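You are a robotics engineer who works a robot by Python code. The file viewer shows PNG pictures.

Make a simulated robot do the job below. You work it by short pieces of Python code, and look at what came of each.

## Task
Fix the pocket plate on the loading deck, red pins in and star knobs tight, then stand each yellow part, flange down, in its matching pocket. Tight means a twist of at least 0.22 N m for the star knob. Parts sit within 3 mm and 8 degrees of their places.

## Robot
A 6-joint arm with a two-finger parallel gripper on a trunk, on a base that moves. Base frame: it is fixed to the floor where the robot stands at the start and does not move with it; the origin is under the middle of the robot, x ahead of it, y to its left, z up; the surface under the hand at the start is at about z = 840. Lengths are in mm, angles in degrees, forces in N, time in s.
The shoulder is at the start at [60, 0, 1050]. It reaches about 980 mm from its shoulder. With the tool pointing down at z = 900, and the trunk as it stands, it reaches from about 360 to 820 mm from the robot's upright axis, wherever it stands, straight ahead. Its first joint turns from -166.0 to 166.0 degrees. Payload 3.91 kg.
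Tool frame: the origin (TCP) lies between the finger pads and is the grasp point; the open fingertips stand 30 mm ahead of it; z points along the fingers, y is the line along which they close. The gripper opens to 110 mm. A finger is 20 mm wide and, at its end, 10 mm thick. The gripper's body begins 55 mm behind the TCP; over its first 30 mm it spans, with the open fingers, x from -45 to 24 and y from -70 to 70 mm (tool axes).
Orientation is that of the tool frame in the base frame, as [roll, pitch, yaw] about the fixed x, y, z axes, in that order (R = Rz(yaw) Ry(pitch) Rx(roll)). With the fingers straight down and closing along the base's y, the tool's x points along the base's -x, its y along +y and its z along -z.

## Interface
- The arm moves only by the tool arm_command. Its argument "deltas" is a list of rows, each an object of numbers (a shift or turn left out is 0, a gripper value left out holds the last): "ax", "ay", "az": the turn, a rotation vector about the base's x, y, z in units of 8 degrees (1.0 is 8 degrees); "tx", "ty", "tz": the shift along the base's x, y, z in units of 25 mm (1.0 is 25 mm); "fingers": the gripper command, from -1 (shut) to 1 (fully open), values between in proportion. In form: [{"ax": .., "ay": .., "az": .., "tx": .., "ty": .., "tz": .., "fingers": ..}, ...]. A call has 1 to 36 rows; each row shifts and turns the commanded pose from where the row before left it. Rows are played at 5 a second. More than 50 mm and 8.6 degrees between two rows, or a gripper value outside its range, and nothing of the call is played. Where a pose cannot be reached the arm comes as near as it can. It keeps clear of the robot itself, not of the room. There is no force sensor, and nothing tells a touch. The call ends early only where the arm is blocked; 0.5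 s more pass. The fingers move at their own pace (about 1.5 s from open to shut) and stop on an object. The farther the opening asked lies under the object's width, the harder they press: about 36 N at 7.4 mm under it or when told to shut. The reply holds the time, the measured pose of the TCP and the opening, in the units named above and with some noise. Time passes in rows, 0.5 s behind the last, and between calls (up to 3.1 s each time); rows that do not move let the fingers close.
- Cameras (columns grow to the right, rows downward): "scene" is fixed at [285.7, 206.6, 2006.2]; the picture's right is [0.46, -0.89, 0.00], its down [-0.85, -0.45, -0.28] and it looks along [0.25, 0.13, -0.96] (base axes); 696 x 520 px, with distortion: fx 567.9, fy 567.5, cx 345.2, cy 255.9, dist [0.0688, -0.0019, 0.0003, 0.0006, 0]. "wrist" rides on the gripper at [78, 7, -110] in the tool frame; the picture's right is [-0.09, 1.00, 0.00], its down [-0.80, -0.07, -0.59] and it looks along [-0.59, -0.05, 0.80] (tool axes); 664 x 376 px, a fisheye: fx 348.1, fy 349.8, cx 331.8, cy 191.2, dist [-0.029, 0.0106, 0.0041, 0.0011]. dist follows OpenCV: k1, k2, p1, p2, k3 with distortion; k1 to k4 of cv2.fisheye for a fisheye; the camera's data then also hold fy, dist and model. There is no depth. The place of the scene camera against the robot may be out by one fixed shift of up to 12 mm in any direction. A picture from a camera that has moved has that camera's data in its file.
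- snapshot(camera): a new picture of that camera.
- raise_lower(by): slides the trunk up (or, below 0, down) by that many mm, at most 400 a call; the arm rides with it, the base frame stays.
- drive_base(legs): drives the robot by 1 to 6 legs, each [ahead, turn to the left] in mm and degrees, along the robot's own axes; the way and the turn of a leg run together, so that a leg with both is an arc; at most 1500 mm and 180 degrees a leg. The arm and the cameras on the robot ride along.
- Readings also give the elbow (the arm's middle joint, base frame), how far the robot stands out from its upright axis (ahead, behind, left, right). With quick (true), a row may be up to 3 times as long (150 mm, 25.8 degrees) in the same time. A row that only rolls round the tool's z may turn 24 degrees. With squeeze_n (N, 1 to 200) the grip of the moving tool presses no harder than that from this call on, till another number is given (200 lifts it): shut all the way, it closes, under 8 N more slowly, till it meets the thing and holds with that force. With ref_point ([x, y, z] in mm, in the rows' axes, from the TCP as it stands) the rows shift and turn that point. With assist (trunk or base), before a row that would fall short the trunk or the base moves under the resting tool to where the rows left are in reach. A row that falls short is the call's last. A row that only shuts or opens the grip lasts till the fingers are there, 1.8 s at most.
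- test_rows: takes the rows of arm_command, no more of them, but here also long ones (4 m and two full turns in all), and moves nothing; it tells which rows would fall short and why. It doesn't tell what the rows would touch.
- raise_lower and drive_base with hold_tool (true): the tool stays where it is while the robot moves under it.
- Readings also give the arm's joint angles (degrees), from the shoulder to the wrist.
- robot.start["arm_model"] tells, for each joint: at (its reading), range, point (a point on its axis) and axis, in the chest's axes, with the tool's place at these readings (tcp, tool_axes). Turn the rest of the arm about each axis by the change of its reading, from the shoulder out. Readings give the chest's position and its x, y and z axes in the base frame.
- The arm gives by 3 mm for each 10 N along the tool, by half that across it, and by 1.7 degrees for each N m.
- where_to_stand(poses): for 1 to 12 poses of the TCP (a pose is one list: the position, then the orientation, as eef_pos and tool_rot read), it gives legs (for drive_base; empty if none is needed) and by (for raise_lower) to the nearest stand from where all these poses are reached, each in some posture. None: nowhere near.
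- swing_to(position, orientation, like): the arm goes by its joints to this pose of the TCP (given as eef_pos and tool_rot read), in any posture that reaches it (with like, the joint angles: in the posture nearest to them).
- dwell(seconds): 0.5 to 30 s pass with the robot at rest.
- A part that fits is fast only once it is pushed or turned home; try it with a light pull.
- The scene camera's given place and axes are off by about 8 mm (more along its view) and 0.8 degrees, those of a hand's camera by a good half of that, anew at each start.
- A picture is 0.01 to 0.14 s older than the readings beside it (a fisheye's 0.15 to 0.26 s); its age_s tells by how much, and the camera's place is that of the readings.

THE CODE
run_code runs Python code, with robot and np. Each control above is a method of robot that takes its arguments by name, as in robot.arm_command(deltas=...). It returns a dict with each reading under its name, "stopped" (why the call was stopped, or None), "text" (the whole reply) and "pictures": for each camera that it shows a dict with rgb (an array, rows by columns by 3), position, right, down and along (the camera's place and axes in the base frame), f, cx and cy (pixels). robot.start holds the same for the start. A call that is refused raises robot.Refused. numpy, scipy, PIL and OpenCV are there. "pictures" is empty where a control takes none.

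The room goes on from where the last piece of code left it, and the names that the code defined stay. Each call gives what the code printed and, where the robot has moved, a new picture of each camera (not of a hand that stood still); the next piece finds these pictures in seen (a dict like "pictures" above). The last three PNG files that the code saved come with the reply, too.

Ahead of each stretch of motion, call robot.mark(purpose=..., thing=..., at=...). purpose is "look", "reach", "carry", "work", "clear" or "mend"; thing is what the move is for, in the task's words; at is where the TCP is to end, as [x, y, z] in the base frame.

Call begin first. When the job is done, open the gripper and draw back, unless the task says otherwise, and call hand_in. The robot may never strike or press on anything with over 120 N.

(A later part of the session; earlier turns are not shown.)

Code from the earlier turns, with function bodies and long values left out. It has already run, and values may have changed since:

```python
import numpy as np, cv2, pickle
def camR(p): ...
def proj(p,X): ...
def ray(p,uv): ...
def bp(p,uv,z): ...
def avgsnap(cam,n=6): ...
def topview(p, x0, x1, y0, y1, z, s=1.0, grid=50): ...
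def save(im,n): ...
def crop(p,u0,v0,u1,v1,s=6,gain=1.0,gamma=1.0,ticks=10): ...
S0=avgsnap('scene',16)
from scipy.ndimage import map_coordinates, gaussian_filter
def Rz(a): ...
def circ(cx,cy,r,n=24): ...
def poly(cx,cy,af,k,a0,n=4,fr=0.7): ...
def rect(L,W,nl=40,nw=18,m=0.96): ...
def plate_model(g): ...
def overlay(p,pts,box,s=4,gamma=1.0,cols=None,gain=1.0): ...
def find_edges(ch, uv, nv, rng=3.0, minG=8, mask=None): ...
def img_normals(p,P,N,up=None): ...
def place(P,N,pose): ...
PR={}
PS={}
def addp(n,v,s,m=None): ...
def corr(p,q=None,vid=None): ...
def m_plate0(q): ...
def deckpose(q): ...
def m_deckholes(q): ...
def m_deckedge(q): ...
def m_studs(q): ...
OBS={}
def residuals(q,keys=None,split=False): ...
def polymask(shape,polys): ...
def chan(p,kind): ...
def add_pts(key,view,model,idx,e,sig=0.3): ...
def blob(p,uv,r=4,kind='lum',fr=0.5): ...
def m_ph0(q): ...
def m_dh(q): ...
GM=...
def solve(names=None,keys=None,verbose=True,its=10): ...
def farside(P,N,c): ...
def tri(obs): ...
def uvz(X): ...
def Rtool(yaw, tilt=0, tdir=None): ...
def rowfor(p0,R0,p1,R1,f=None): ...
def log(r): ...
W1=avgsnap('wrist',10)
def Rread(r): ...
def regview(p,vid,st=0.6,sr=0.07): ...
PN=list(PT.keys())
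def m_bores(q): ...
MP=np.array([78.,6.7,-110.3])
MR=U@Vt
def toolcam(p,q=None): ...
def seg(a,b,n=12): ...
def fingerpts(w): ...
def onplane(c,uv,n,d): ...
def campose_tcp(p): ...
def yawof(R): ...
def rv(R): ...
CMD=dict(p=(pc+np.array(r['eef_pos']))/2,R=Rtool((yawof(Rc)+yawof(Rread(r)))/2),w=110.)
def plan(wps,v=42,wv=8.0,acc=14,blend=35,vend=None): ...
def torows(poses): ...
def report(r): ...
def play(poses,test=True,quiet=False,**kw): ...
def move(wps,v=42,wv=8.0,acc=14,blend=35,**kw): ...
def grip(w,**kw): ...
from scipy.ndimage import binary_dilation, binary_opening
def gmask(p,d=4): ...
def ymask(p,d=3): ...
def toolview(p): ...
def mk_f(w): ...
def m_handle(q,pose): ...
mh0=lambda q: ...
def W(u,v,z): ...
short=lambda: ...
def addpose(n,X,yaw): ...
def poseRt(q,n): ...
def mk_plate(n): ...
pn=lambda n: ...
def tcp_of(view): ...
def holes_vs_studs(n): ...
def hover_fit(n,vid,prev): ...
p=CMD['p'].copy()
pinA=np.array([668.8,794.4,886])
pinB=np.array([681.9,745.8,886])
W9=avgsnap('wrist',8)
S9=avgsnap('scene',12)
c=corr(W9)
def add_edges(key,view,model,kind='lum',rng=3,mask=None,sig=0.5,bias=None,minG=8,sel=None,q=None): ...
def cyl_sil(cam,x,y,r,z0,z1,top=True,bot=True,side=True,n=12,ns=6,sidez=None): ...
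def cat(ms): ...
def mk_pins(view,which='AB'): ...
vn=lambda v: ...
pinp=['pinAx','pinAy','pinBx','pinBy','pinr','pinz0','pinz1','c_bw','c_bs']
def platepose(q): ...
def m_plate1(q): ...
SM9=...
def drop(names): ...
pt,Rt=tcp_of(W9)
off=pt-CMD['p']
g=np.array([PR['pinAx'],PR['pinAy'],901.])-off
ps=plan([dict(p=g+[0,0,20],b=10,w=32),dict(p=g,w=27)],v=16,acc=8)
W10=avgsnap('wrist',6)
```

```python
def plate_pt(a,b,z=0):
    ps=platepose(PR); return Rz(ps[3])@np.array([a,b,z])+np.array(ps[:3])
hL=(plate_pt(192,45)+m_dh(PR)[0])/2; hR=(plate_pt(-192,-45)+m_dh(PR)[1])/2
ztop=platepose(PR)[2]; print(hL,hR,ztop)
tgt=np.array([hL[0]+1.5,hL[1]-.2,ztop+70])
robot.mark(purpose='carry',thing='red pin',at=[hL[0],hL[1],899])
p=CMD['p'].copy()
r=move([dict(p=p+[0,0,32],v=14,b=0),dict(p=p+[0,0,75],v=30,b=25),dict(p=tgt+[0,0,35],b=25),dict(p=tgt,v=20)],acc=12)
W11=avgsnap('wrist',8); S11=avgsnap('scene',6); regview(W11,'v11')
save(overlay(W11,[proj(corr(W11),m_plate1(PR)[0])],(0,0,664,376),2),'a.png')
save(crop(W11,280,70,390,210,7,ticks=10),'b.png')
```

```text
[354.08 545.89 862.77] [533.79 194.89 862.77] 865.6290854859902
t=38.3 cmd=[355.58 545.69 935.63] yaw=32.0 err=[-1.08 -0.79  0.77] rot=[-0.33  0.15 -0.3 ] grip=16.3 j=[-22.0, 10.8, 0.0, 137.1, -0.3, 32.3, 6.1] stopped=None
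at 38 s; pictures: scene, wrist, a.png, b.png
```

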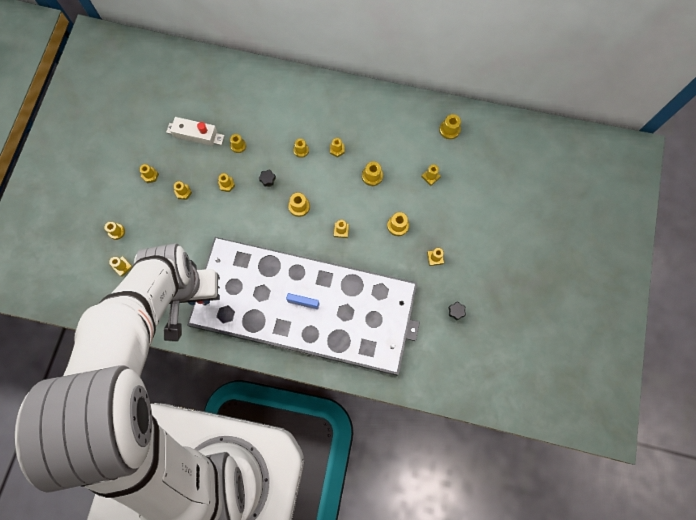

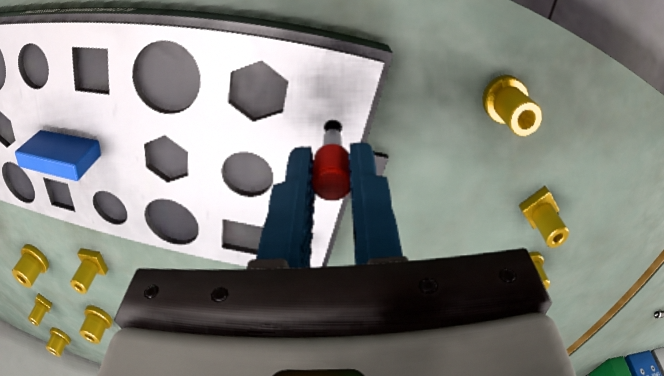

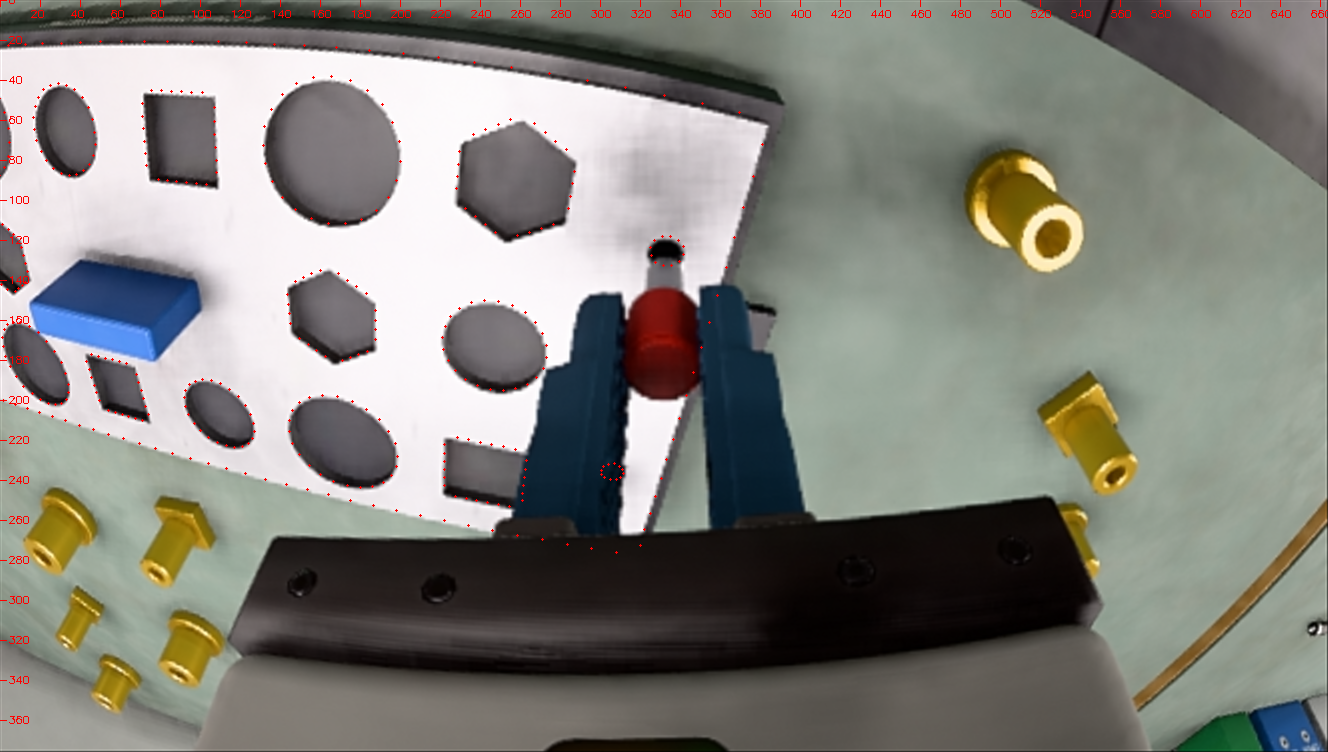

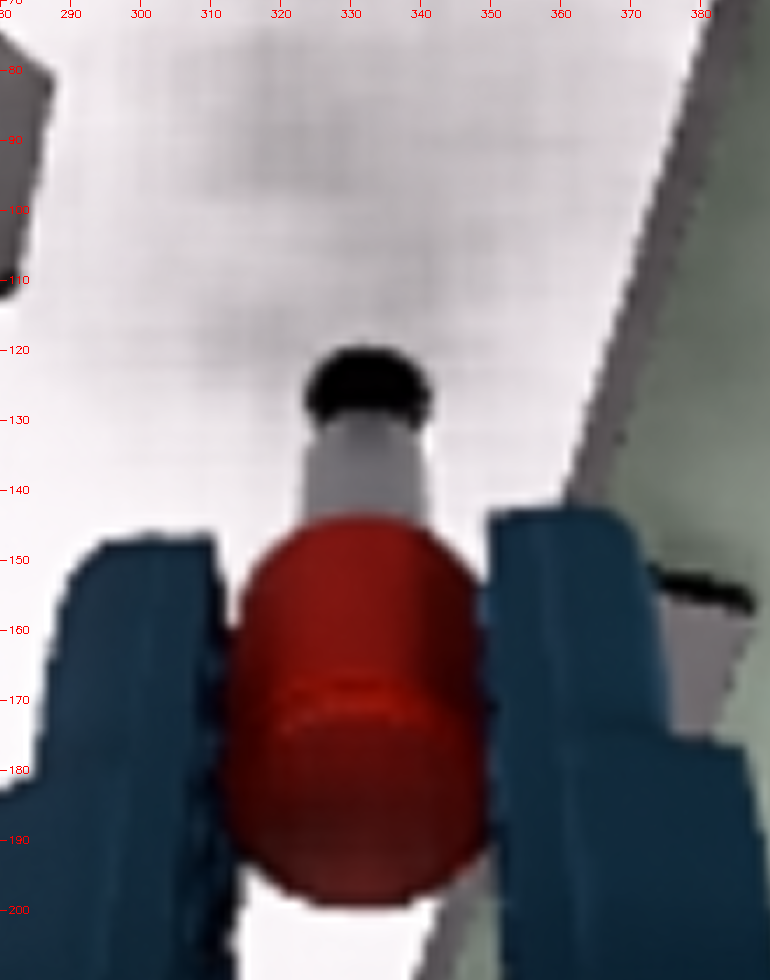

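```python
def rmask(p,d=3):
    im=gaussian_filter(np.asarray(p['rgb'],np.float32),(0.7,0.7,0))
    return binary_dilation((im[...,0]>im[...,1]*1.5+10),iterations=d)
def heldmask(p): return gmask(p,4)|rmask(p)|ymask(p)|polymask(GM.shape,[[(240,253),(415,250),(415,270),(240,272)]])
def fit_view_plate(view,extra=None,rng=(5,2.5),verbose=True,keep=False,occl=None):
    v=view['vid']; M=heldmask(view)
    if extra is not None: M=M|extra
    for rg in rng:
        add_edges(v+'pl',view,m_plate1,mask=M,bias='w_b',rng=rg,minG=14,sel=occl)
        solve(vn(v),[v+'pl'],verbose=verbose and rg==rng[-1])
    if not keep: del OBS[v+'pl']
    pt,Rt=tcp_of(view)
    if verbose: print('tcp',pt,'tcp-cmd',pt-CMD['p'],rv(Rt@CMD['R'].T))
    return pt,Rt
PINM=polymask(GM.shape,[[(318,127),(346,127),(346,150),(318,150)]])
regview(W10,'v10')
add_pts('w10b',W10,m_bores,[PN.index('r3')],[blob(W10,(97.5,114),14,'dark')],0.6)
for it in range(2):
    add_edges('w10pin',W10,mk_pins(W10,'B'),'red',rng=4,bias='c_bw'); solve(vn('v10'),['w10pin','w10b'],verbose=False)
pt11,Rt11=fit_view_plate(W11,PINM,keep=True)
add_pts('w11b',W11,m_bores,[PN.index(k) for k in('r2','S1','R1','S2')],[blob(W11,(526,119),13,'dark'),blob(W11,(558.3,236),6.5,'dark'),blob(W11,(91.7,335.3),4.5,'dark'),blob(W11,(79,286.3),4,'dark')],0.7)
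solve(verbose=vn('v10')+vn('v11')+['p1x','p1y','p1a','dx','dy','da','dh','zt','th','w_tx','w_ty','w_tz','w_rx','w_ry','w_rz','pinz0','pinz1'],its=3)
pt10,Rt10=tcp_of(W10); print('pinA in tool by world',Rt10.T@(np.array([PR['pinAx'],PR['pinAy'],PR['pinz0']])-pt10))
def held_fit(view,z0,z1,r0,kind='red',x0=0,mask=None):
    # cylinder along tool z; flip so that "up" is -z of the tool
    tv=toolview(view); F=np.diag([-1.,1,-1]); tv.update(position=F@MP,right=F@MR[0],down=F@MR[1],along=F@MR[2])
    cam=corr(tv)['position']; addp('gx',-x0,5);addp('gy',0,5)
    m=lambda q:cyl_sil(cam,q['gx'],q['gy'],r0,-z0,-z1,n=20)
    for it in range(2):
        add_edges('g',tv,m,kind,rng=4,minG=3,mask=mask); solve(['gx','gy'],['g'],verbose=it==1)
    o=np.array([-PR['gx'],PR['gy']]); pts=proj(corr(tv),m(PR)[0]); del OBS['g']; drop(['gx','gy']); return o,pts
zh0=pt10[2]-PR['pinz0']; zh1=pt10[2]-PR['pinz1']
gA,pts=held_fit(W11,zh0,zh1,PR['pinr']-0.05); print(gA,zh0,zh1)
tc=toolcam(W11)
for px in [(323.2,142),(341,142),(323.7,134),(340.2,134),(325.7,130.5),(338.5,130.5),(332,128.3)]: print(px,onplane(tc,px,np.array([1,0,0]),gA[0]),onplane(tc,px,np.array([1,0,0]),gA[0]+3))
pt11,Rt11=tcp_of(W11)
hL=plate_pt(192,45); print('hole in tool',Rt11.T@(hL-pt11),'deck hole',Rt11.T@(m_dh(PR)[0]-pt11))
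save(overlay(W11,[proj(corr(W11),m_plate1(PR)[0]),pts],(300,105,365,205),10,gamma=0.6),'b.png')
```

```text
v11_tx=-1.11(0.11)  v11_ty=-0.12(0.15)  v11_tz=0.86(0.15)  v11_rx=-0.08(0.03)  v11_ry=0.12(0.04)  v11_rz=0.09(0.02)
{'v11pl': (332, 0.2)}
tcp [353.35 545.61 937.91] tcp-cmd [-2.23 -0.09  2.28] [-0.2   0.11 -0.27]
v10_tx=0.18(0.42)  v10_ty=-0.67(0.39)  v10_tz=0.56(0.45)  v10_rx=-0.03(0.07)  v10_ry=-0.02(0.07)  v10_rz=-0.02(0.07)  v11_tx=-0.88(0.32)  v11_ty=0.04(0.34)  v11_tz=0.48(0.37)  v11_rx=-0.05(0.04)  v11_ry=0.10(0.05)  v11_rz=0.06(0.04)  p1x=444.04(0.33)  p1y=370.47(0.34)  p1a=103.80(0.05)  dx=444.07(0.35)  dy=370.43(0.35)  da=103.99(0.05)  dh=21.38(0.40)  zt=838.41(0.90)  th=5.53(0.39)  w_tx=1.31(0.22)  w_ty=-7.70(0.49)  w_tz=-7.01(0.65)  w_rx=0.12(0.04)  w_ry=0.33(0.04)  w_rz=0.20(0.04)  pinz0=867.90(0.95)  pinz1=888.85(0.91)
{'s0dh': (4, 0.05), 'w0dh': (2, 0.06), 's0st': (4, 0.17), 'w0st': (2, 0.09), 's0p': (548, 0.13), 'w0p': (514, 0.2), 's0de2': (40, 0.15), 'w0de': (30, 0.13), 'w0de2': (16, 0.19), 's0b': (32, 0.06), 'w0b': (14, 0.08), 'w1b': (26, 0.16), 'w1dh': (2, 0.03), 'w1st': (2, 0.16), 'w1p': (529, 0.14), 'w1de': (46, 0.5), 'w2p': (188, 0.19), 'w2b': (4, 0.14), 'f1': (8, 0.46), 'w4dh': (2, 0.12), 'w4st': (2, 0.22), 'w4b': (4, 0.15), 'w4p': (168, 0.19), 's4p': (358, 0.14), 'w4de': (23, 0.09), 'w4de2': (9, 0.14), 'w4h': (16, 0.2), 'w5b': (8, 0.3), 's5p': (340, 0.13), 'w5p': (168, 0.19), 'w9b': (2, 0.18), 'w9pin': (72, 0.28), 'w1pin': (72, 0.16), 's0pin': (72, 0.21), 's9p': (520, 0.13), 'w10b': (2, 0.3), 'w10pin': (36, 0.22), 'v11pl': (332, 0.18), 'w11b': (8, 26.59)}
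pinA in tool by world [ 0.55  0.43 33.2 ]
gx=-0.61(0.07)  gy=-0.31(0.06)
{'g': (52, 0.81)}
[ 0.61 -0.31] 33.20365404377742 12.248052100931204
(323.2, 142) [ 0.61 -4.76 51.59] [ 3.61 -4.29 46.01]
(341, 142) [ 0.61  4.7  50.12] [ 3.61  4.85 44.59]
(323.7, 134) [ 0.61 -4.75 60.89] [ 3.61 -4.29 54.99]
(340.2, 134) [ 0.61  4.4  59.38] [ 3.61  4.56 53.54]
(325.7, 130.5) [ 0.61 -3.74 65.05] [ 3.61 -3.3  59.01]
(338.5, 130.5) [ 0.61  3.5  63.83] [ 3.61  3.69 57.83]
(332, 128.3) [ 0.61 -0.18 67.25] [ 3.61  0.13 61.13]
hole in tool [-1.19  0.   72.24] deck hole [-0.49 -0.05 77.77]
at 38 s; pictures: b.png
```

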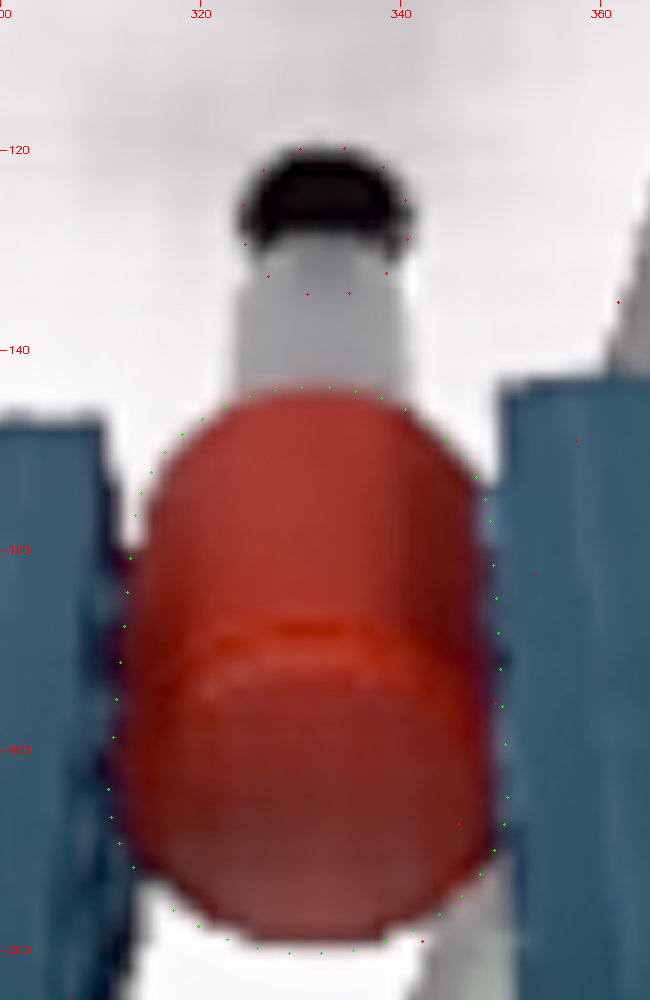

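```python
print(residuals(PR,['w11b'],True))
o=OBS['w11b']; o['idx']=o['idx'][:2]; o['e']=o['e'][:2]
def pin_err(pt,Rt,g,which):
    sg=1 if which==0 else -1
    hp=plate_pt(192*sg,45*sg); hd=m_dh(PR)[which]
    tip=pt+Rt@np.array([g[0],g[1],59]); h=0.6*hp+0.4*hd
    print('tip',tip,'plate hole',hp,'deck hole',hd); return h[:2]-tip[:2],tip[2]-hp[2]
gA=np.array([0.6,-0.05])
e,hgt=pin_err(pt11,Rt11,gA,0); print(e,hgt)
r=move([dict(p=CMD['p']+[e[0],e[1],-4],b=2),dict(p=CMD['p']+[e[0],e[1],-(hgt-2)])],v=5,acc=4)
W12=avgsnap('wrist',8); regview(W12,'v12'); pt12,Rt12=fit_view_plate(W12,PINM)
print(pin_err(pt12,Rt12,gA,0))
save(overlay(W12,[proj(corr(W12),m_plate1(PR)[0])],(300,105,365,205),10,gamma=0.8),'b.png')
```

```text
{'w11b': array([  0.35,   0.1 ,  -0.03,  -0.44, -74.49,  10.3 ,   0.36,  -0.13])}
tip [353.07 545.25 878.57] plate hole [354.55 546.19 865.32] deck hole [353.97 545.77 859.79]
[1.24 0.77] 13.245771100059756
t=39.4 cmd=[356.82 546.47 924.38] yaw=32.0 err=[-0.22  0.63  0.92] rot=[-0.33  0.15 -0.3 ] grip=16.3 j=[-22.0, 12.7, 0.0, 137.3, -0.3, 30.2, 6.1] stopped=None
v12_tx=-0.43(0.10)  v12_ty=-0.65(0.15)  v12_tz=-0.15(0.15)  v12_rx=0.03(0.03)  v12_ry=-0.07(0.04)  v12_rz=-0.01(0.02)
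{'v12pl': (295, 0.18)}
tcp [355.27 546.9  926.12] tcp-cmd [-1.55  0.43  1.74] [-0.18  0.09 -0.29]
tip [354.69 546.36 867.13] plate hole [354.55 546.19 865.32] deck hole [353.97 545.77 859.79]
(array([-0.38, -0.34]), np.float64(1.8036819954556904))
at 39 s; pictures: scene, wrist, b.png
```

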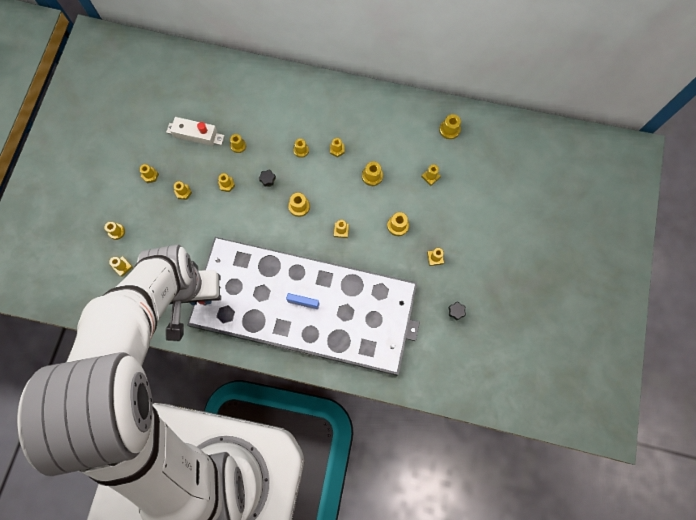

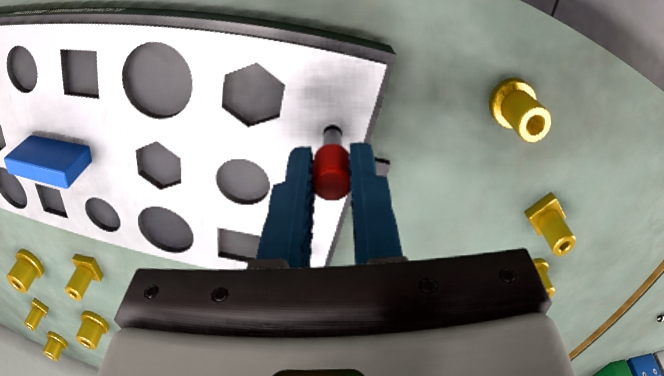

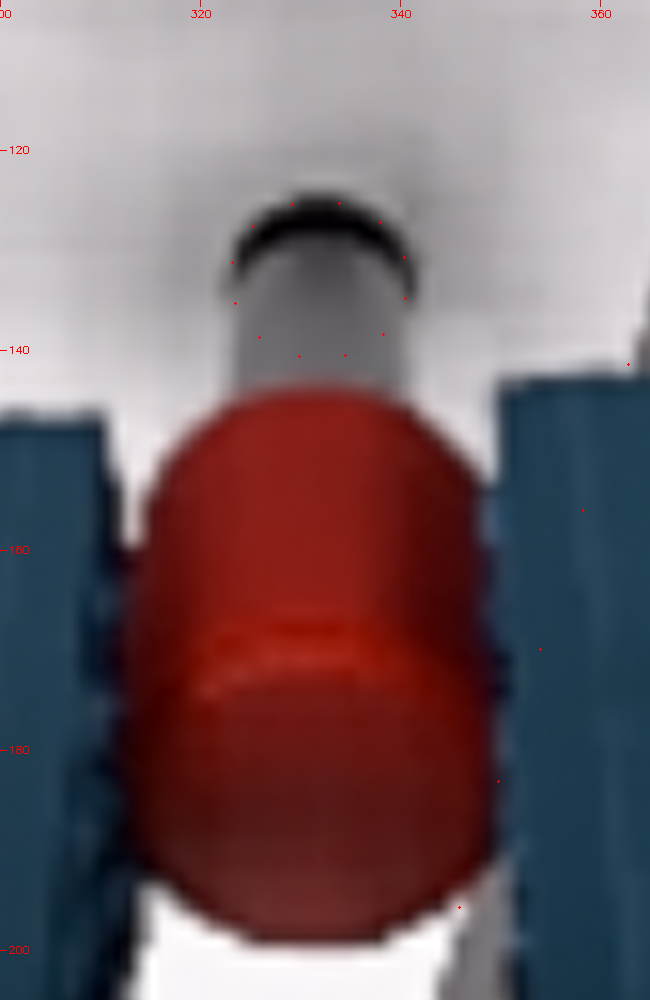

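```python
robot.mark(purpose='work',thing='red pin',at=[354,545.8,898.5])
r=move([dict(p=CMD['p']+[-0.4,-0.35,-3],b=1),dict(p=CMD['p']+[-0.6,-0.5,-14])],v=3.5,acc=3)
W13=avgsnap('wrist',8); regview(W13,'v13'); pt13,Rt13=fit_view_plate(W13,PINM)
print(held_fit(W13,zh0,zh1,PR['pinr']-0.05)[0])
save(overlay(W13,[proj(corr(W13),m_plate1(PR)[0])],(300,105,365,205),6,gamma=0.8),'b.png')
```

```text
t=40.7 cmd=[356.22 545.97 910.38] yaw=32.0 err=[-0.72 -1.27  0.52] rot=[-0.38  0.23 -0.2 ] grip=16.3 j=[-22.0, 14.7, 0.0, 137.8, -0.2, 27.9, 6.1] stopped=None
v13_tx=-0.19(0.10)  v13_ty=0.67(0.15)  v13_tz=0.12(0.14)  v13_rx=0.03(0.04)  v13_ry=-0.06(0.04)  v13_rz=0.04(0.02)
{'v13pl': (259, 0.16)}
tcp [354.4  546.46 911.65] tcp-cmd [-1.81  0.49  1.27] [-0.28  0.24 -0.27]
gx=-0.73(0.07)  gy=-0.32(0.06)
{'g': (52, 0.93)}
[ 0.73 -0.32]
at 41 s; pictures: scene, wrist, b.png
```

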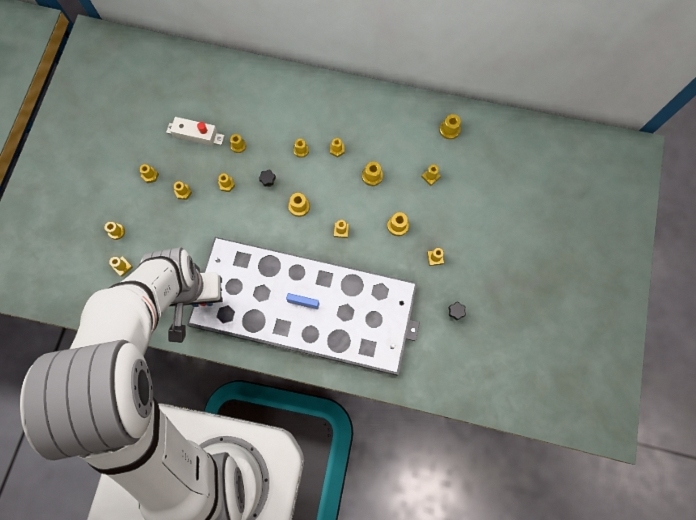

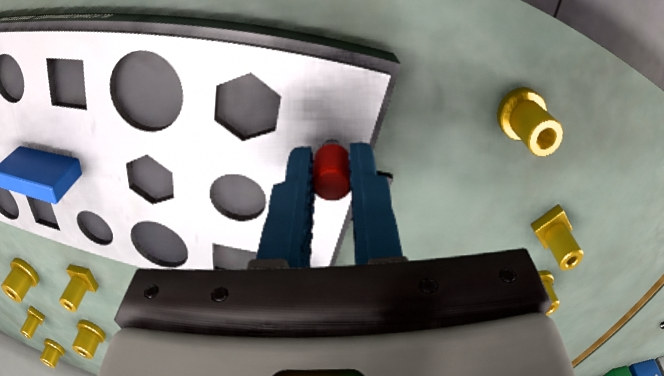

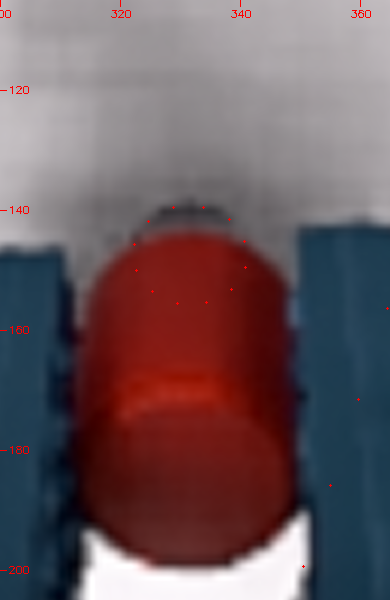

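```python
r=move([dict(p=CMD['p']+[-0.3,-0.3,-17.0])],v=4.5,acc=3)
W14=avgsnap('wrist',8); regview(W14,'v14'); pt14,Rt14=fit_view_plate(W14,PINM)
gg,pts=held_fit(W14,zh0,zh1,PR['pinr']-0.05); print(gg,'head bottom',pt14[2]-zh0,'plate top',platepose(PR)[2])
save(overlay(W14,[pts],(280,105,385,225),6,gamma=0.8),'b.png')
```

```text
t=42.0 cmd=[355.92 545.67 893.38] yaw=32.0 err=[-1.12 -1.07  8.12] rot=[-0.11  0.17 -0.3 ] grip=16.3 j=[-22.0, 16.3, 0.0, 138.2, -0.3, 25.8, 6.2] stopped=None
v14_tx=0.08(0.09)  v14_ty=0.79(0.14)  v14_tz=0.23(0.14)  v14_rx=0.08(0.04)  v14_ry=-0.00(0.04)  v14_rz=0.10(0.03)
{'v14pl': (233, 0.16)}
tcp [354.24 546.34 900.94] tcp-cmd [-1.67  0.67  7.56] [-0.12  0.01 -0.3 ]
gx=-0.73(0.07)  gy=-0.35(0.06)
{'g': (52, 0.76)}
[ 0.73 -0.35] head bottom 867.736378285851 plate top 865.3227911379613
at 42 s; pictures: scene, wrist, b.png
```

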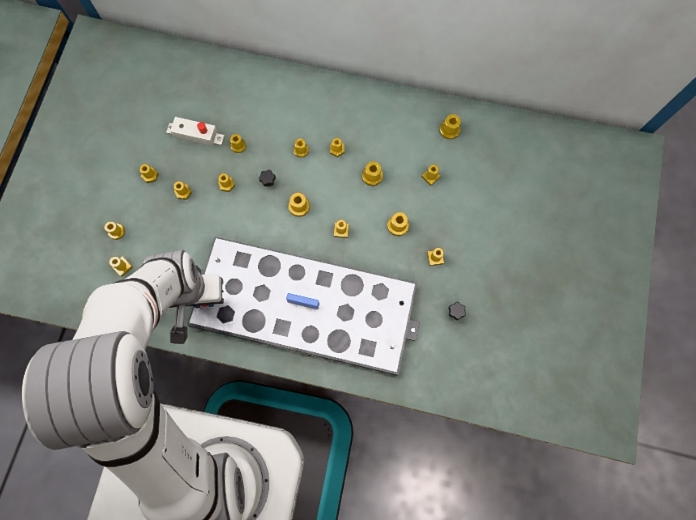

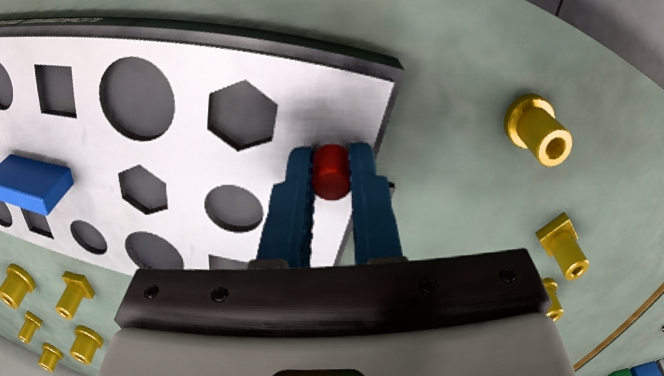

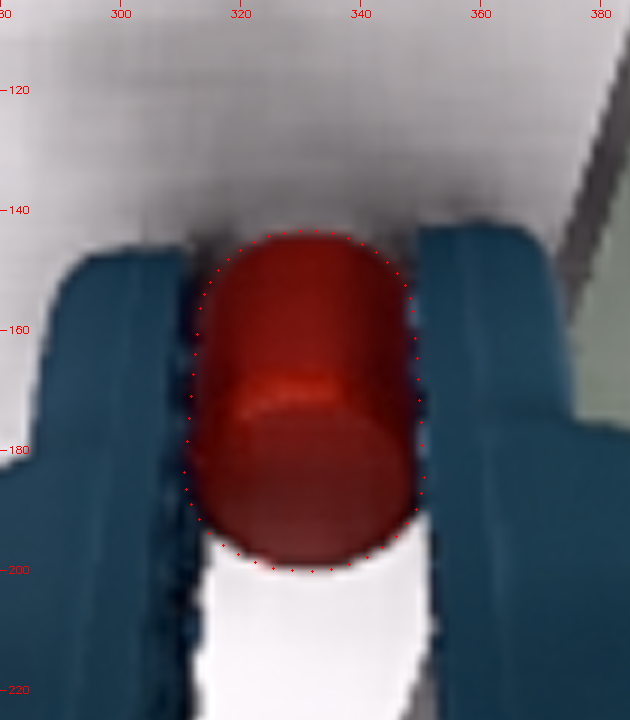

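```python
addp('bx',674,5);addp('by',768,5);addp('ba',104.1,3);addp('bz',866,5);addp('bL',84,10);addp('bW',34,8)
def m_block(q):
    P,N=rect(q['bL'],q['bW'],16,7); return place(P,N,[q['bx'],q['by'],q['bz'],q['ba']])
def m_bc(q): return place(np.array([[a*q['bL']/2,b*q['bW']/2,0] for a,b in[(-1,1),(1,1),(1,-1),(-1,-1)]]),np.zeros((4,3)),[q['bx'],q['by'],q['bz'],q['ba']])[0]
bn=['bx','by','ba','bz','bL','bW']
add_pts('b9',W9,m_bc,range(4),[(216.3,75.7),(367.3,104),(352.3,156),(211,130.5)],1);add_pts('b10',W10,m_bc,[0,1,3],[(197.3,100),(380.5,134),(195.5,162)],1)
solve(bn,['b9','b10']); del OBS['b9'],OBS['b10']
for nm,v in(('9',W9),('10',W10),('1',W1),('s',S0)):
    add_edges('blk'+nm,v,m_block,'lum',rng=2.5,minG=10,mask=rmask(v)|(gmask(v) if nm!='s' else False),bias='s_b' if nm=='s' else 'w_b')
add_edges('w10pin',W10,mk_pins(W10,'B'),'red',rng=4,bias='c_bw')
solve(verbose=bn+['pinz0','pinz1','pinr','zt','dh','th']+vn('v9')+vn('v10'),its=3)
pt10,Rt10=tcp_of(W10); print(pt10, 'block top below tcp',pt10[2]-PR['bz'],'head bottom below tcp',pt10[2]-PR['pinz0'])
pt14,Rt14=fit_view_plate(W14,PINM); print('plate top below tcp',pt14[2]-platepose(PR)[2])
S14=avgsnap('scene',8)
save(np.hstack([crop(W10,290,120,375,210,7,gamma=.8),crop(W14,290,120,375,210,7,gamma=.8)]),'a.png')
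save(crop(S14,160,250,250,350,8),'b.png')
```

```text
bx=674.99(1.52)  by=768.02(0.31)  ba=104.07(0.29)  bz=865.29(2.90)  bL=89.69(1.64)  bW=35.88(0.75)
{'b9': (8, 0.53), 'b10': (6, 0.4)}
bx=674.93(0.52)  by=768.01(0.45)  ba=103.98(0.12)  bz=865.12(0.92)  bL=90.38(0.34)  bW=36.16(0.17)  pinz0=867.69(0.91)  pinz1=888.68(0.88)  pinr=8.80(0.07)  zt=838.47(0.90)  dh=21.35(0.42)  th=5.52(0.41)  v9_tx=-0.16(0.40)  v9_ty=0.63(0.39)  v9_tz=-0.48(0.42)  v9_rx=0.04(0.06)  v9_ry=0.02(0.07)  v9_rz=-0.01(0.06)  v10_tx=-0.03(0.40)  v10_ty=-0.67(0.38)  v10_tz=0.73(0.40)  v10_rx=-0.04(0.06)  v10_ry=-0.02(0.07)  v10_rz=-0.00(0.06)
{'s0dh': (4, 0.05), 'w0dh': (2, 0.06), 's0st': (4, 0.17), 'w0st': (2, 0.09), 's0p': (548, 0.14), 'w0p': (514, 0.2), 's0de2': (40, 0.15), 'w0de': (30, 0.13), 'w0de2': (16, 0.19), 's0b': (32, 0.05), 'w0b': (14, 0.08), 'w1b': (26, 0.15), 'w1dh': (2, 0.02), 'w1st': (2, 0.15), 'w1p': (529, 0.14), 'w1de': (46, 0.5), 'w2p': (188, 0.19), 'w2b': (4, 0.14), 'f1': (8, 0.48), 'w4dh': (2, 0.12), 'w4st': (2, 0.22), 'w4b': (4, 0.13), 'w4p': (168, 0.19), 's4p': (358, 0.14), 'w4de': (23, 0.09), 'w4de2': (9, 0.14), 'w4h': (16, 0.2), 'w5b': (8, 0.31), 's5p': (340, 0.13), 'w5p': (168, 0.19), 'w9b': (2, 0.13), 'w9pin': (72, 0.28), 'w1pin': (72, 0.15), 's0pin': (72, 0.23), 's9p': (520, 0.13), 'w10b': (2, 0.23), 'w10pin': (36, 0.23), 'v11pl': (332, 0.18), 'w11b': (4, 0.3), 'blk9': (39, 0.22), 'blk10': (27, 0.26), 'blk1': (25, 0.3), 'blks': (33, 0.36)}
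[668.97 792.34 901.26] block top below tcp 36.14756173829278 head bottom below tcp 33.572846787113576
v14_tx=0.20(0.09)  v14_ty=0.81(0.14)  v14_tz=0.19(0.14)  v14_rx=0.08(0.04)  v14_ry=-0.00(0.04)  v14_rz=0.11(0.03)
{'v14pl': (233, 0.16)}
tcp [354.36 546.38 900.9 ] tcp-cmd [-1.56  0.71  7.52] [-0.11  0.01 -0.3 ]
plate top below tcp 35.56435133180821
at 42 s; pictures: a.png, b.png
```

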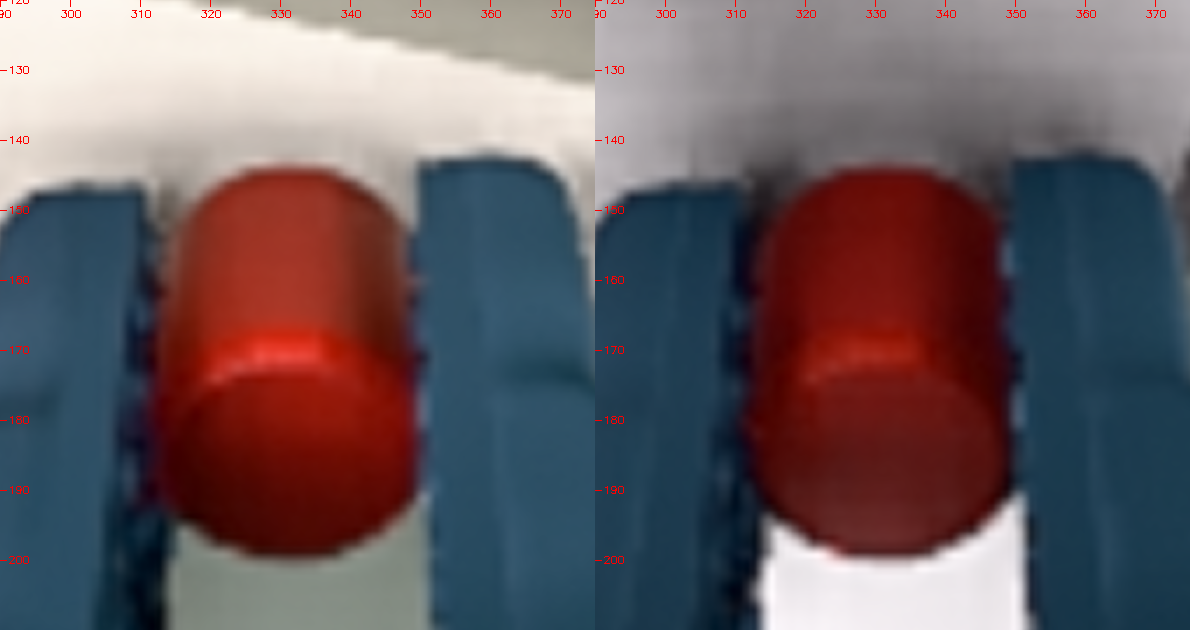

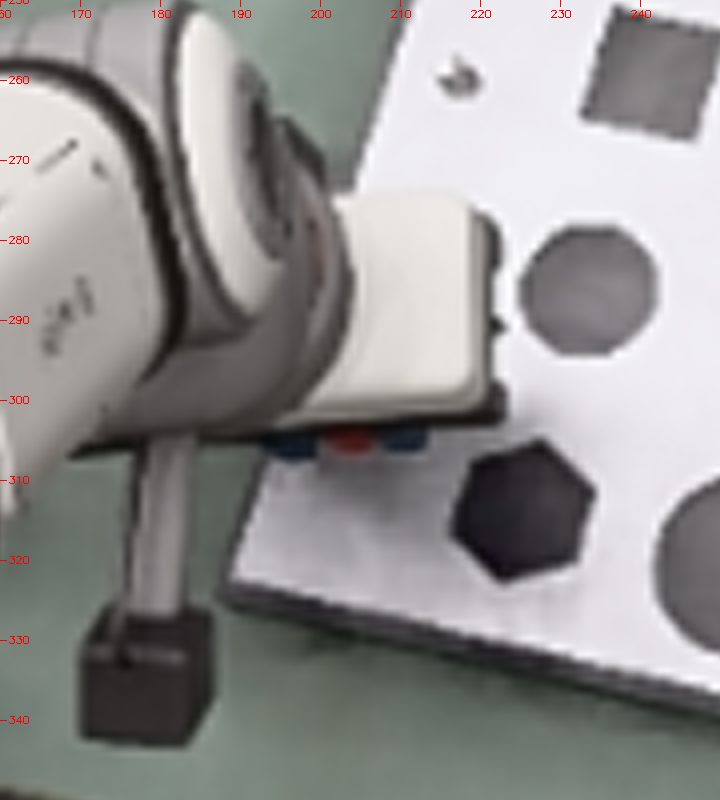

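```python
robot.mark(purpose='clear',thing='red pin',at=(CMD['p']+[0,0,55]).tolist())
p=CMD['p']+[0,0,6]
r=play([(p,CMD['R'],0.),(p,CMD['R'],33.)],test=False)
g=np.array([PR['pinBx'],PR['pinBy'],900.7])-[-1.7,0.6,0.8]
robot.mark(purpose='reach',thing='red pin',at=g.tolist())
R1=Rtool(18)
ps=plan([dict(p=p+[0,0,62],b=25,v=28),dict(p=g+[0,0,62],R=R1,b=28),dict(p=g,v=16,w=28)],acc=12); ps.append((g,R1,0.))
r=play(ps)
W15=avgsnap('wrist',6); regview(W15,'v15'); S15=avgsnap('scene',12)
for it in range(2):
    add_edges('blk15',W15,m_block,'lum',rng=4,minG=10,mask=rmask(W15)|gmask(W15),bias='w_b'); solve(vn('v15'),['blk15'],verbose=it==1)
pt15,Rt15=tcp_of(W15); print(pt15,pt15-CMD['p'],'pinB in tool',Rt15.T@(np.array([PR['pinBx'],PR['pinBy'],PR['pinz0']])-pt15))
zB0=pt15[2]-PR['pinz0'];zB1=pt15[2]-PR['pinz1']
gB,pts=held_fit(W15,zB0,zB1,PR['pinr']-0.1);print(gB)
del OBS['blk15']
save(overlay(W15,[pts,proj(corr(W15),m_block(PR)[0])],(220,60,500,260),4),'a.png')
```

```text
t=42.9 cmd=[355.92 545.67 899.38] yaw=32.0 err=[-0.62 -0.37  0.42] rot=[-0.11  0.17 -0.3 ] grip=33.2 j=[-22.1, 16.3, 0.0, 138.3, -0.3, 25.6, 6.2] stopped=None
t=47.5 cmd=[682.42 742.94 899.9 ] yaw=18.0 err=[ 0.68 -0.14  2.  ] rot=[ 0.07  0.44 -0.1 ] grip=16.4 j=[-18.5, 60.5, 0.0, 52.2, 0.3, 67.6, 16.0] stopped=None
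v15_tx=-0.73(0.21)  v15_ty=-0.08(0.23)  v15_tz=-0.04(0.29)  v15_rx=-0.00(0.06)  v15_ry=0.02(0.07)  v15_rz=0.02(0.06)
{'blk15': (31, 0.27)}
[681.91 743.79 900.76] [-0.51  0.85  0.86] pinB in tool [ 1.09  0.01 33.07]
gx=-1.10(0.06)  gy=-0.31(0.05)
{'g': (52, 0.69)}
[ 1.1  -0.31]
at 48 s; pictures: scene, wrist, a.png
```

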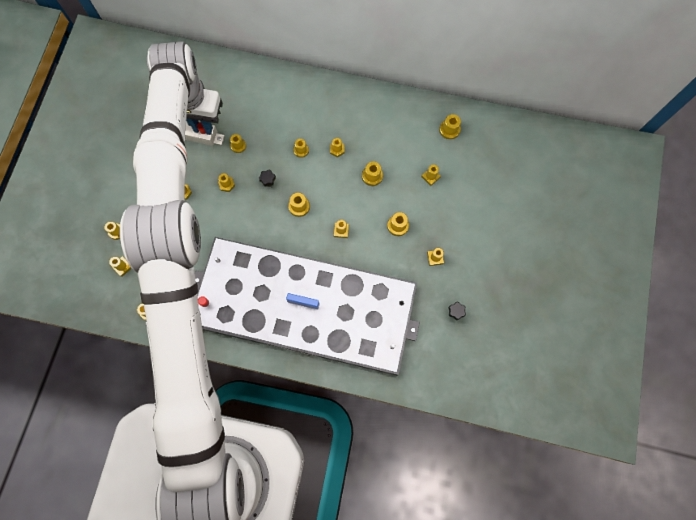

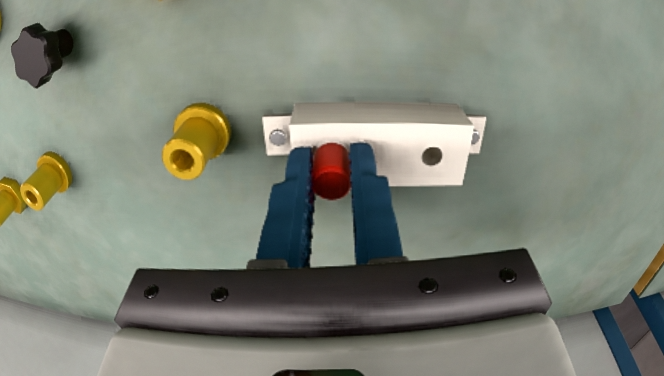

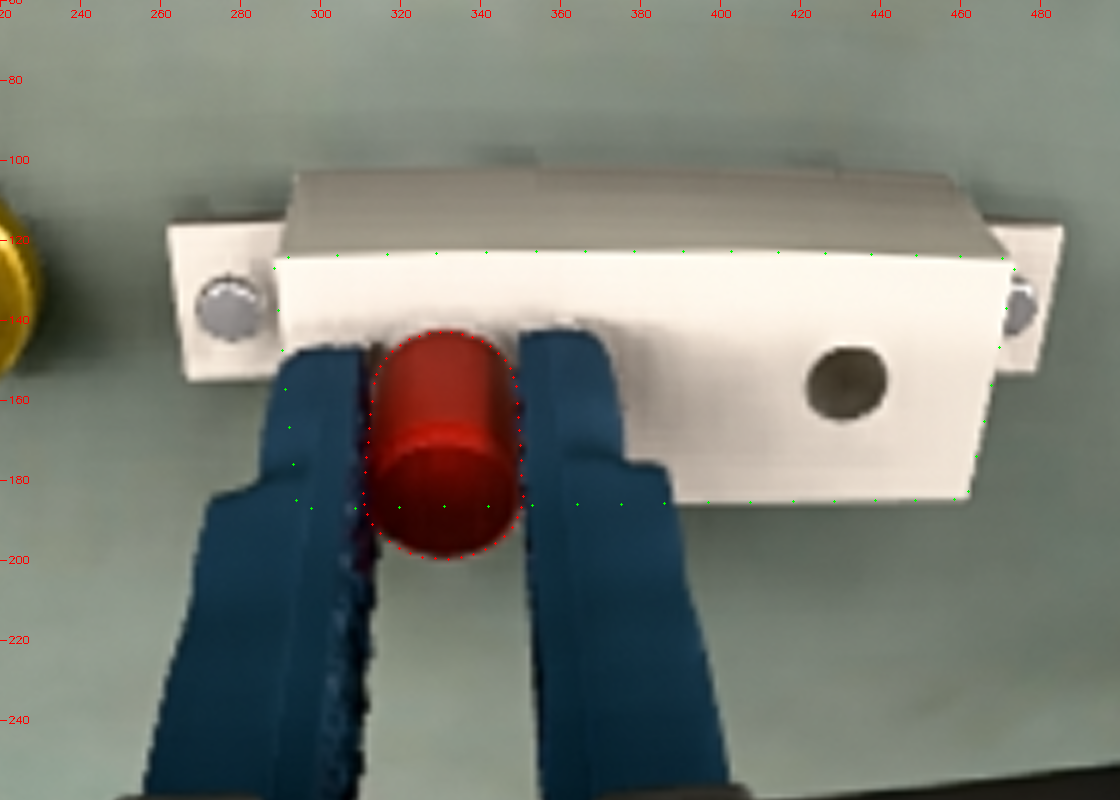

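```python
def refit_plate_scene(Sv,mask):
    m=mask|rmask(Sv)|ymask(Sv)
    add_edges('splate',Sv,m_plate1,mask=m,bias='s_b',rng=2.5); solve(['p1x','p1y','p1a'],['splate'])
old=np.array(platepose(PR))
for k in('s9p','v11pl'): OBS.pop(k,None)
refit_plate_scene(S15,polymask(SM9.shape,[[(100,200),(202,200),(206,300),(225,420),(100,420)],[(211,254),(222,254),(222,265),(211,265)],[(387,340),(397,340),(397,352),(387,352)]]))
print(np.array(platepose(PR))-old,deckpose(PR))
hR=0.6*plate_pt(-192,-45)+0.4*m_dh(PR)[1]; ztop=platepose(PR)[2]
tgt=np.array([hR[0],hR[1],ztop+59+6])-R1@np.array([1.1,0,0])-[-1.0,0,1.2]
robot.mark(purpose='carry',thing='red pin',at=[hR[0],hR[1],901])
p=CMD['p'].copy()
r=move([dict(p=p+[0,0,30],v=14,b=0),dict(p=p+[0,0,72],v=30,b=25),dict(p=tgt+[0,0,38],b=28),dict(p=tgt,v=16)],acc=12)
W16=avgsnap('wrist',8); regview(W16,'v16'); pt16,Rt16=fit_view_plate(W16,PINM)
gB,pts=held_fit(W16,zB0,zB1,PR['pinr']-0.1);print(gB); gB[1]+=0.26
print(pin_err(pt16,Rt16,gB,1))
save(overlay(W16,[proj(corr(W16),m_plate1(PR)[0])],(300,105,365,205),10,gamma=0.8),'b.png')
```

```text
p1x=444.06(0.06)  p1y=370.45(0.07)  p1a=103.81(0.03)
{'splate': (497, 0.13)}
[-0.02 -0.01  0.    0.02] [np.float64(444.1026865685689), np.float64(370.41247695201076), np.float64(859.8217516170627), np.float64(103.97920568248644)]
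t=53.0 cmd=[535.86 195.2  929.14] yaw=18.0 err=[ 1.24 -0.8   1.46] rot=[-0.13  0.06 -0.1 ] grip=16.4 j=[33.0, 25.5, 0.0, 114.3, -0.2, 40.2, -35.2] stopped=None
v16_tx=-1.88(0.19)  v16_ty=-0.13(0.13)  v16_tz=-1.69(0.16)  v16_rx=-0.08(0.04)  v16_ry=-0.02(0.05)  v16_rz=0.01(0.03)
{'v16pl': (212, 0.22)}
tcp [535.93 196.41 931.2 ] tcp-cmd [0.07 1.2  2.06] [-0.08 -0.01 -0.1 ]
gx=-1.25(0.06)  gy=-0.39(0.05)
{'g': (52, 0.73)}
[ 1.25 -0.39]
tip [534.79 195.82 872.2 ] plate hole [533.58 194.74 865.34] deck hole [534.16 195.05 859.82]
(array([-0.98, -0.95]), np.float64(6.865341012460362))
at 53 s; pictures: scene, wrist, b.png
```

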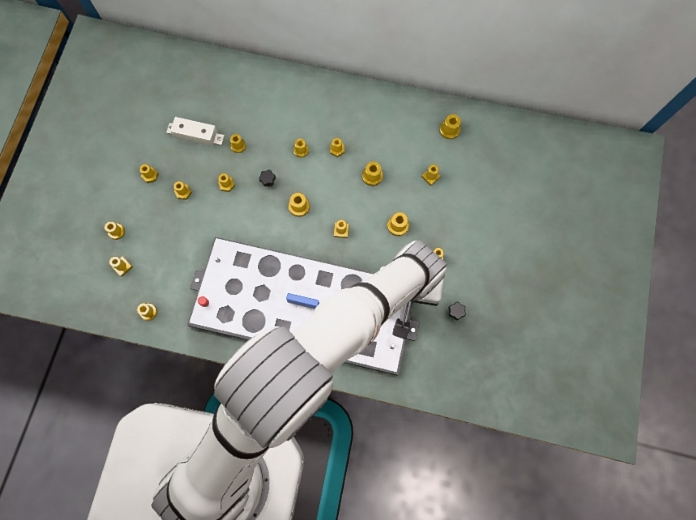

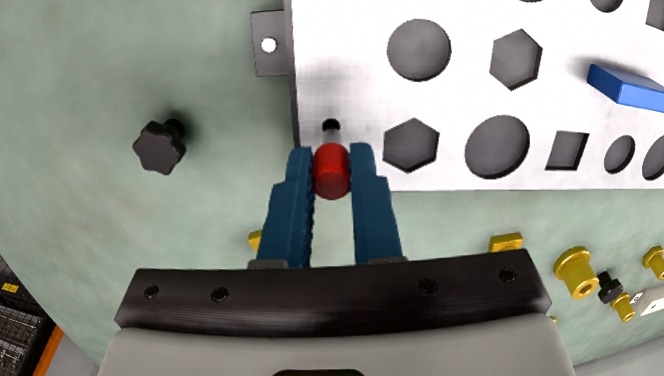

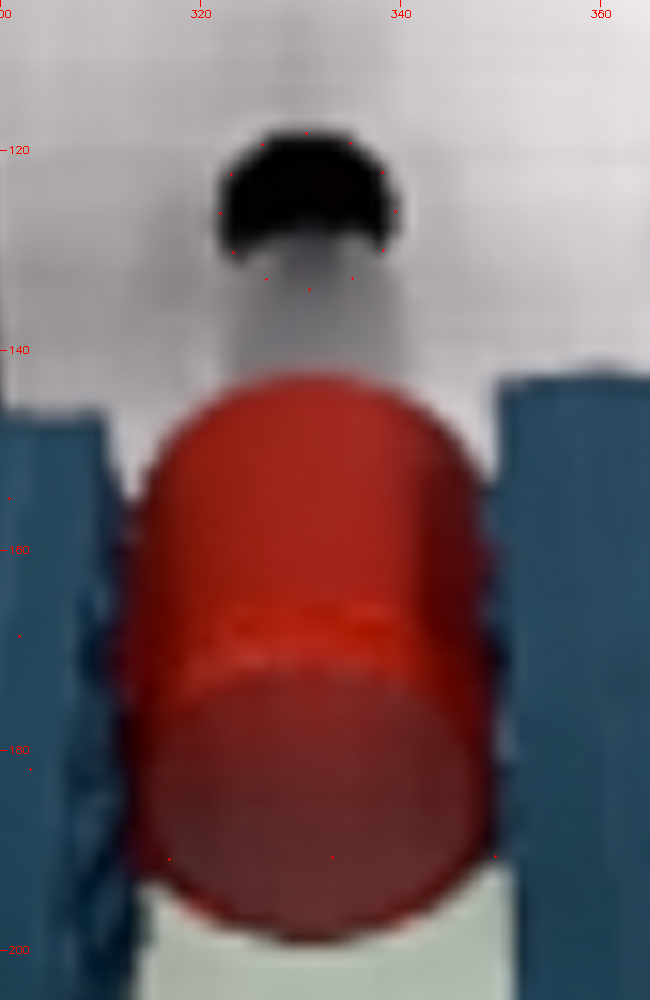

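```python
robot.mark(purpose='work',thing='red pin',at=[533.8,194.9,901])
p=CMD['p'].copy()
r=move([dict(p=p+[-1.0,-0.95,-2.5],b=1),dict(p=p+[-1.0,-0.95,-18])],v=3.5,acc=3)
W17=avgsnap('wrist',8); regview(W17,'v17'); pt17,Rt17=fit_view_plate(W17,PINM)
print(held_fit(W17,zB0,zB1,PR['pinr']-0.1)[0]); print(pin_err(pt17,Rt17,gB,1))
save(overlay(W17,[proj(corr(W17),m_plate1(PR)[0])],(300,105,365,205),6,gamma=0.8),'b.png')
```

```text
t=54.4 cmd=[534.86 194.25 911.14] yaw=18.0 err=[0.04 0.35 2.86] rot=[-0.03  0.1  -0.1 ] grip=16.4 j=[33.2, 27.3, 0.0, 115.0, -0.1, 37.8, -35.5] stopped=None
v17_tx=-0.54(0.17)  v17_ty=-0.18(0.11)  v17_tz=0.37(0.15)  v17_rx=-0.06(0.04)  v17_ry=-0.14(0.05)  v17_rz=-0.06(0.03)
{'v17pl': (199, 0.22)}
tcp [534.81 195.4  913.82] tcp-cmd [-0.05  1.15  2.68] [-0.   -0.03 -0.11]
gx=-1.44(0.06)  gy=-0.38(0.05)
{'g': (52, 0.83)}
[ 1.44 -0.38]
tip [533.69 194.89 854.82] plate hole [533.58 194.74 865.34] deck hole [534.16 195.05 859.82]
(array([ 0.12, -0.03]), np.float64(-10.521606063489799))
at 54 s; pictures: scene, wrist, b.png
```

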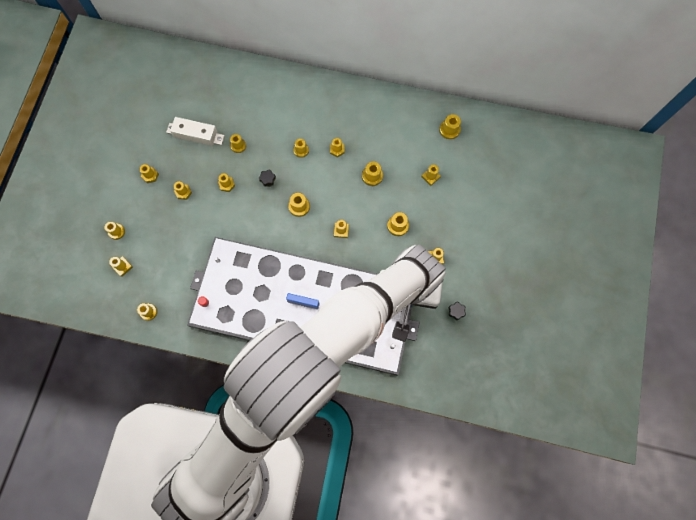

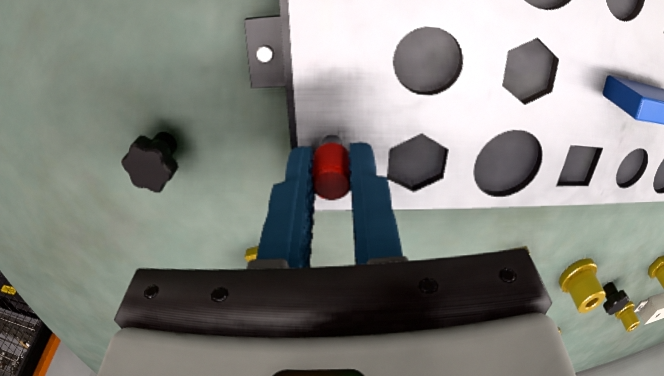

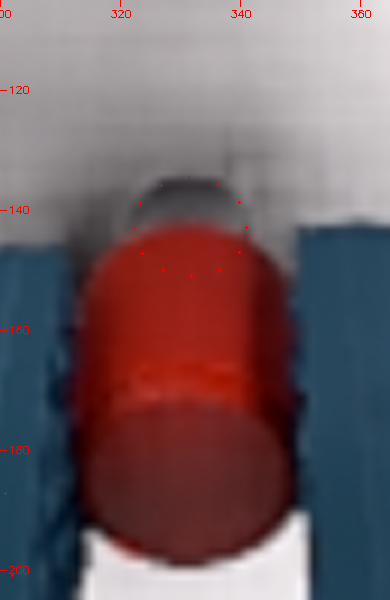

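```python
r=move([dict(p=np.r_[CMD['p'][:2],894.0])],v=4.5,acc=3)
W18=avgsnap('wrist',8); regview(W18,'v18'); pt18,Rt18=fit_view_plate(W18,PINM)
gg,pts=held_fit(W18,zB0,zB1,PR['pinr']-0.1); print(gg,'head bottom above plate',pt18[2]-zB0-platepose(PR)[2],'(first pin 2.0; on the holder 2.6)')
save(np.hstack([crop(W16,120,100,200,190,7,gamma=.5),crop(W18,100,125,180,215,7,gamma=.5)]),'b.png')
```

```text
t=55.8 cmd=[534.86 194.25 894.  ] yaw=18.0 err=[ 0.14 -0.95  6.9 ] rot=[-0.1  -0.03 -0.1 ] grip=16.4 j=[33.2, 28.8, 0.0, 115.2, -0.2, 36.0, -35.4] stopped=None
v18_tx=-0.44(0.15)  v18_ty=-0.62(0.11)  v18_tz=-0.09(0.14)  v18_rx=0.01(0.04)  v18_ry=-0.03(0.05)  v18_rz=-0.05(0.03)
{'v18pl': (190, 0.19)}
tcp [534.83 195.22 900.2 ] tcp-cmd [-0.03  0.97  6.2 ] [-0.07 -0.08 -0.19]
gx=-1.33(0.06)  gy=-0.41(0.05)
{'g': (52, 0.61)}
[ 1.33 -0.41] head bottom above plate 1.7899800042094967 (first pin 2.0; on the holder 2.6)
at 56 s; pictures: scene, wrist, b.png
```

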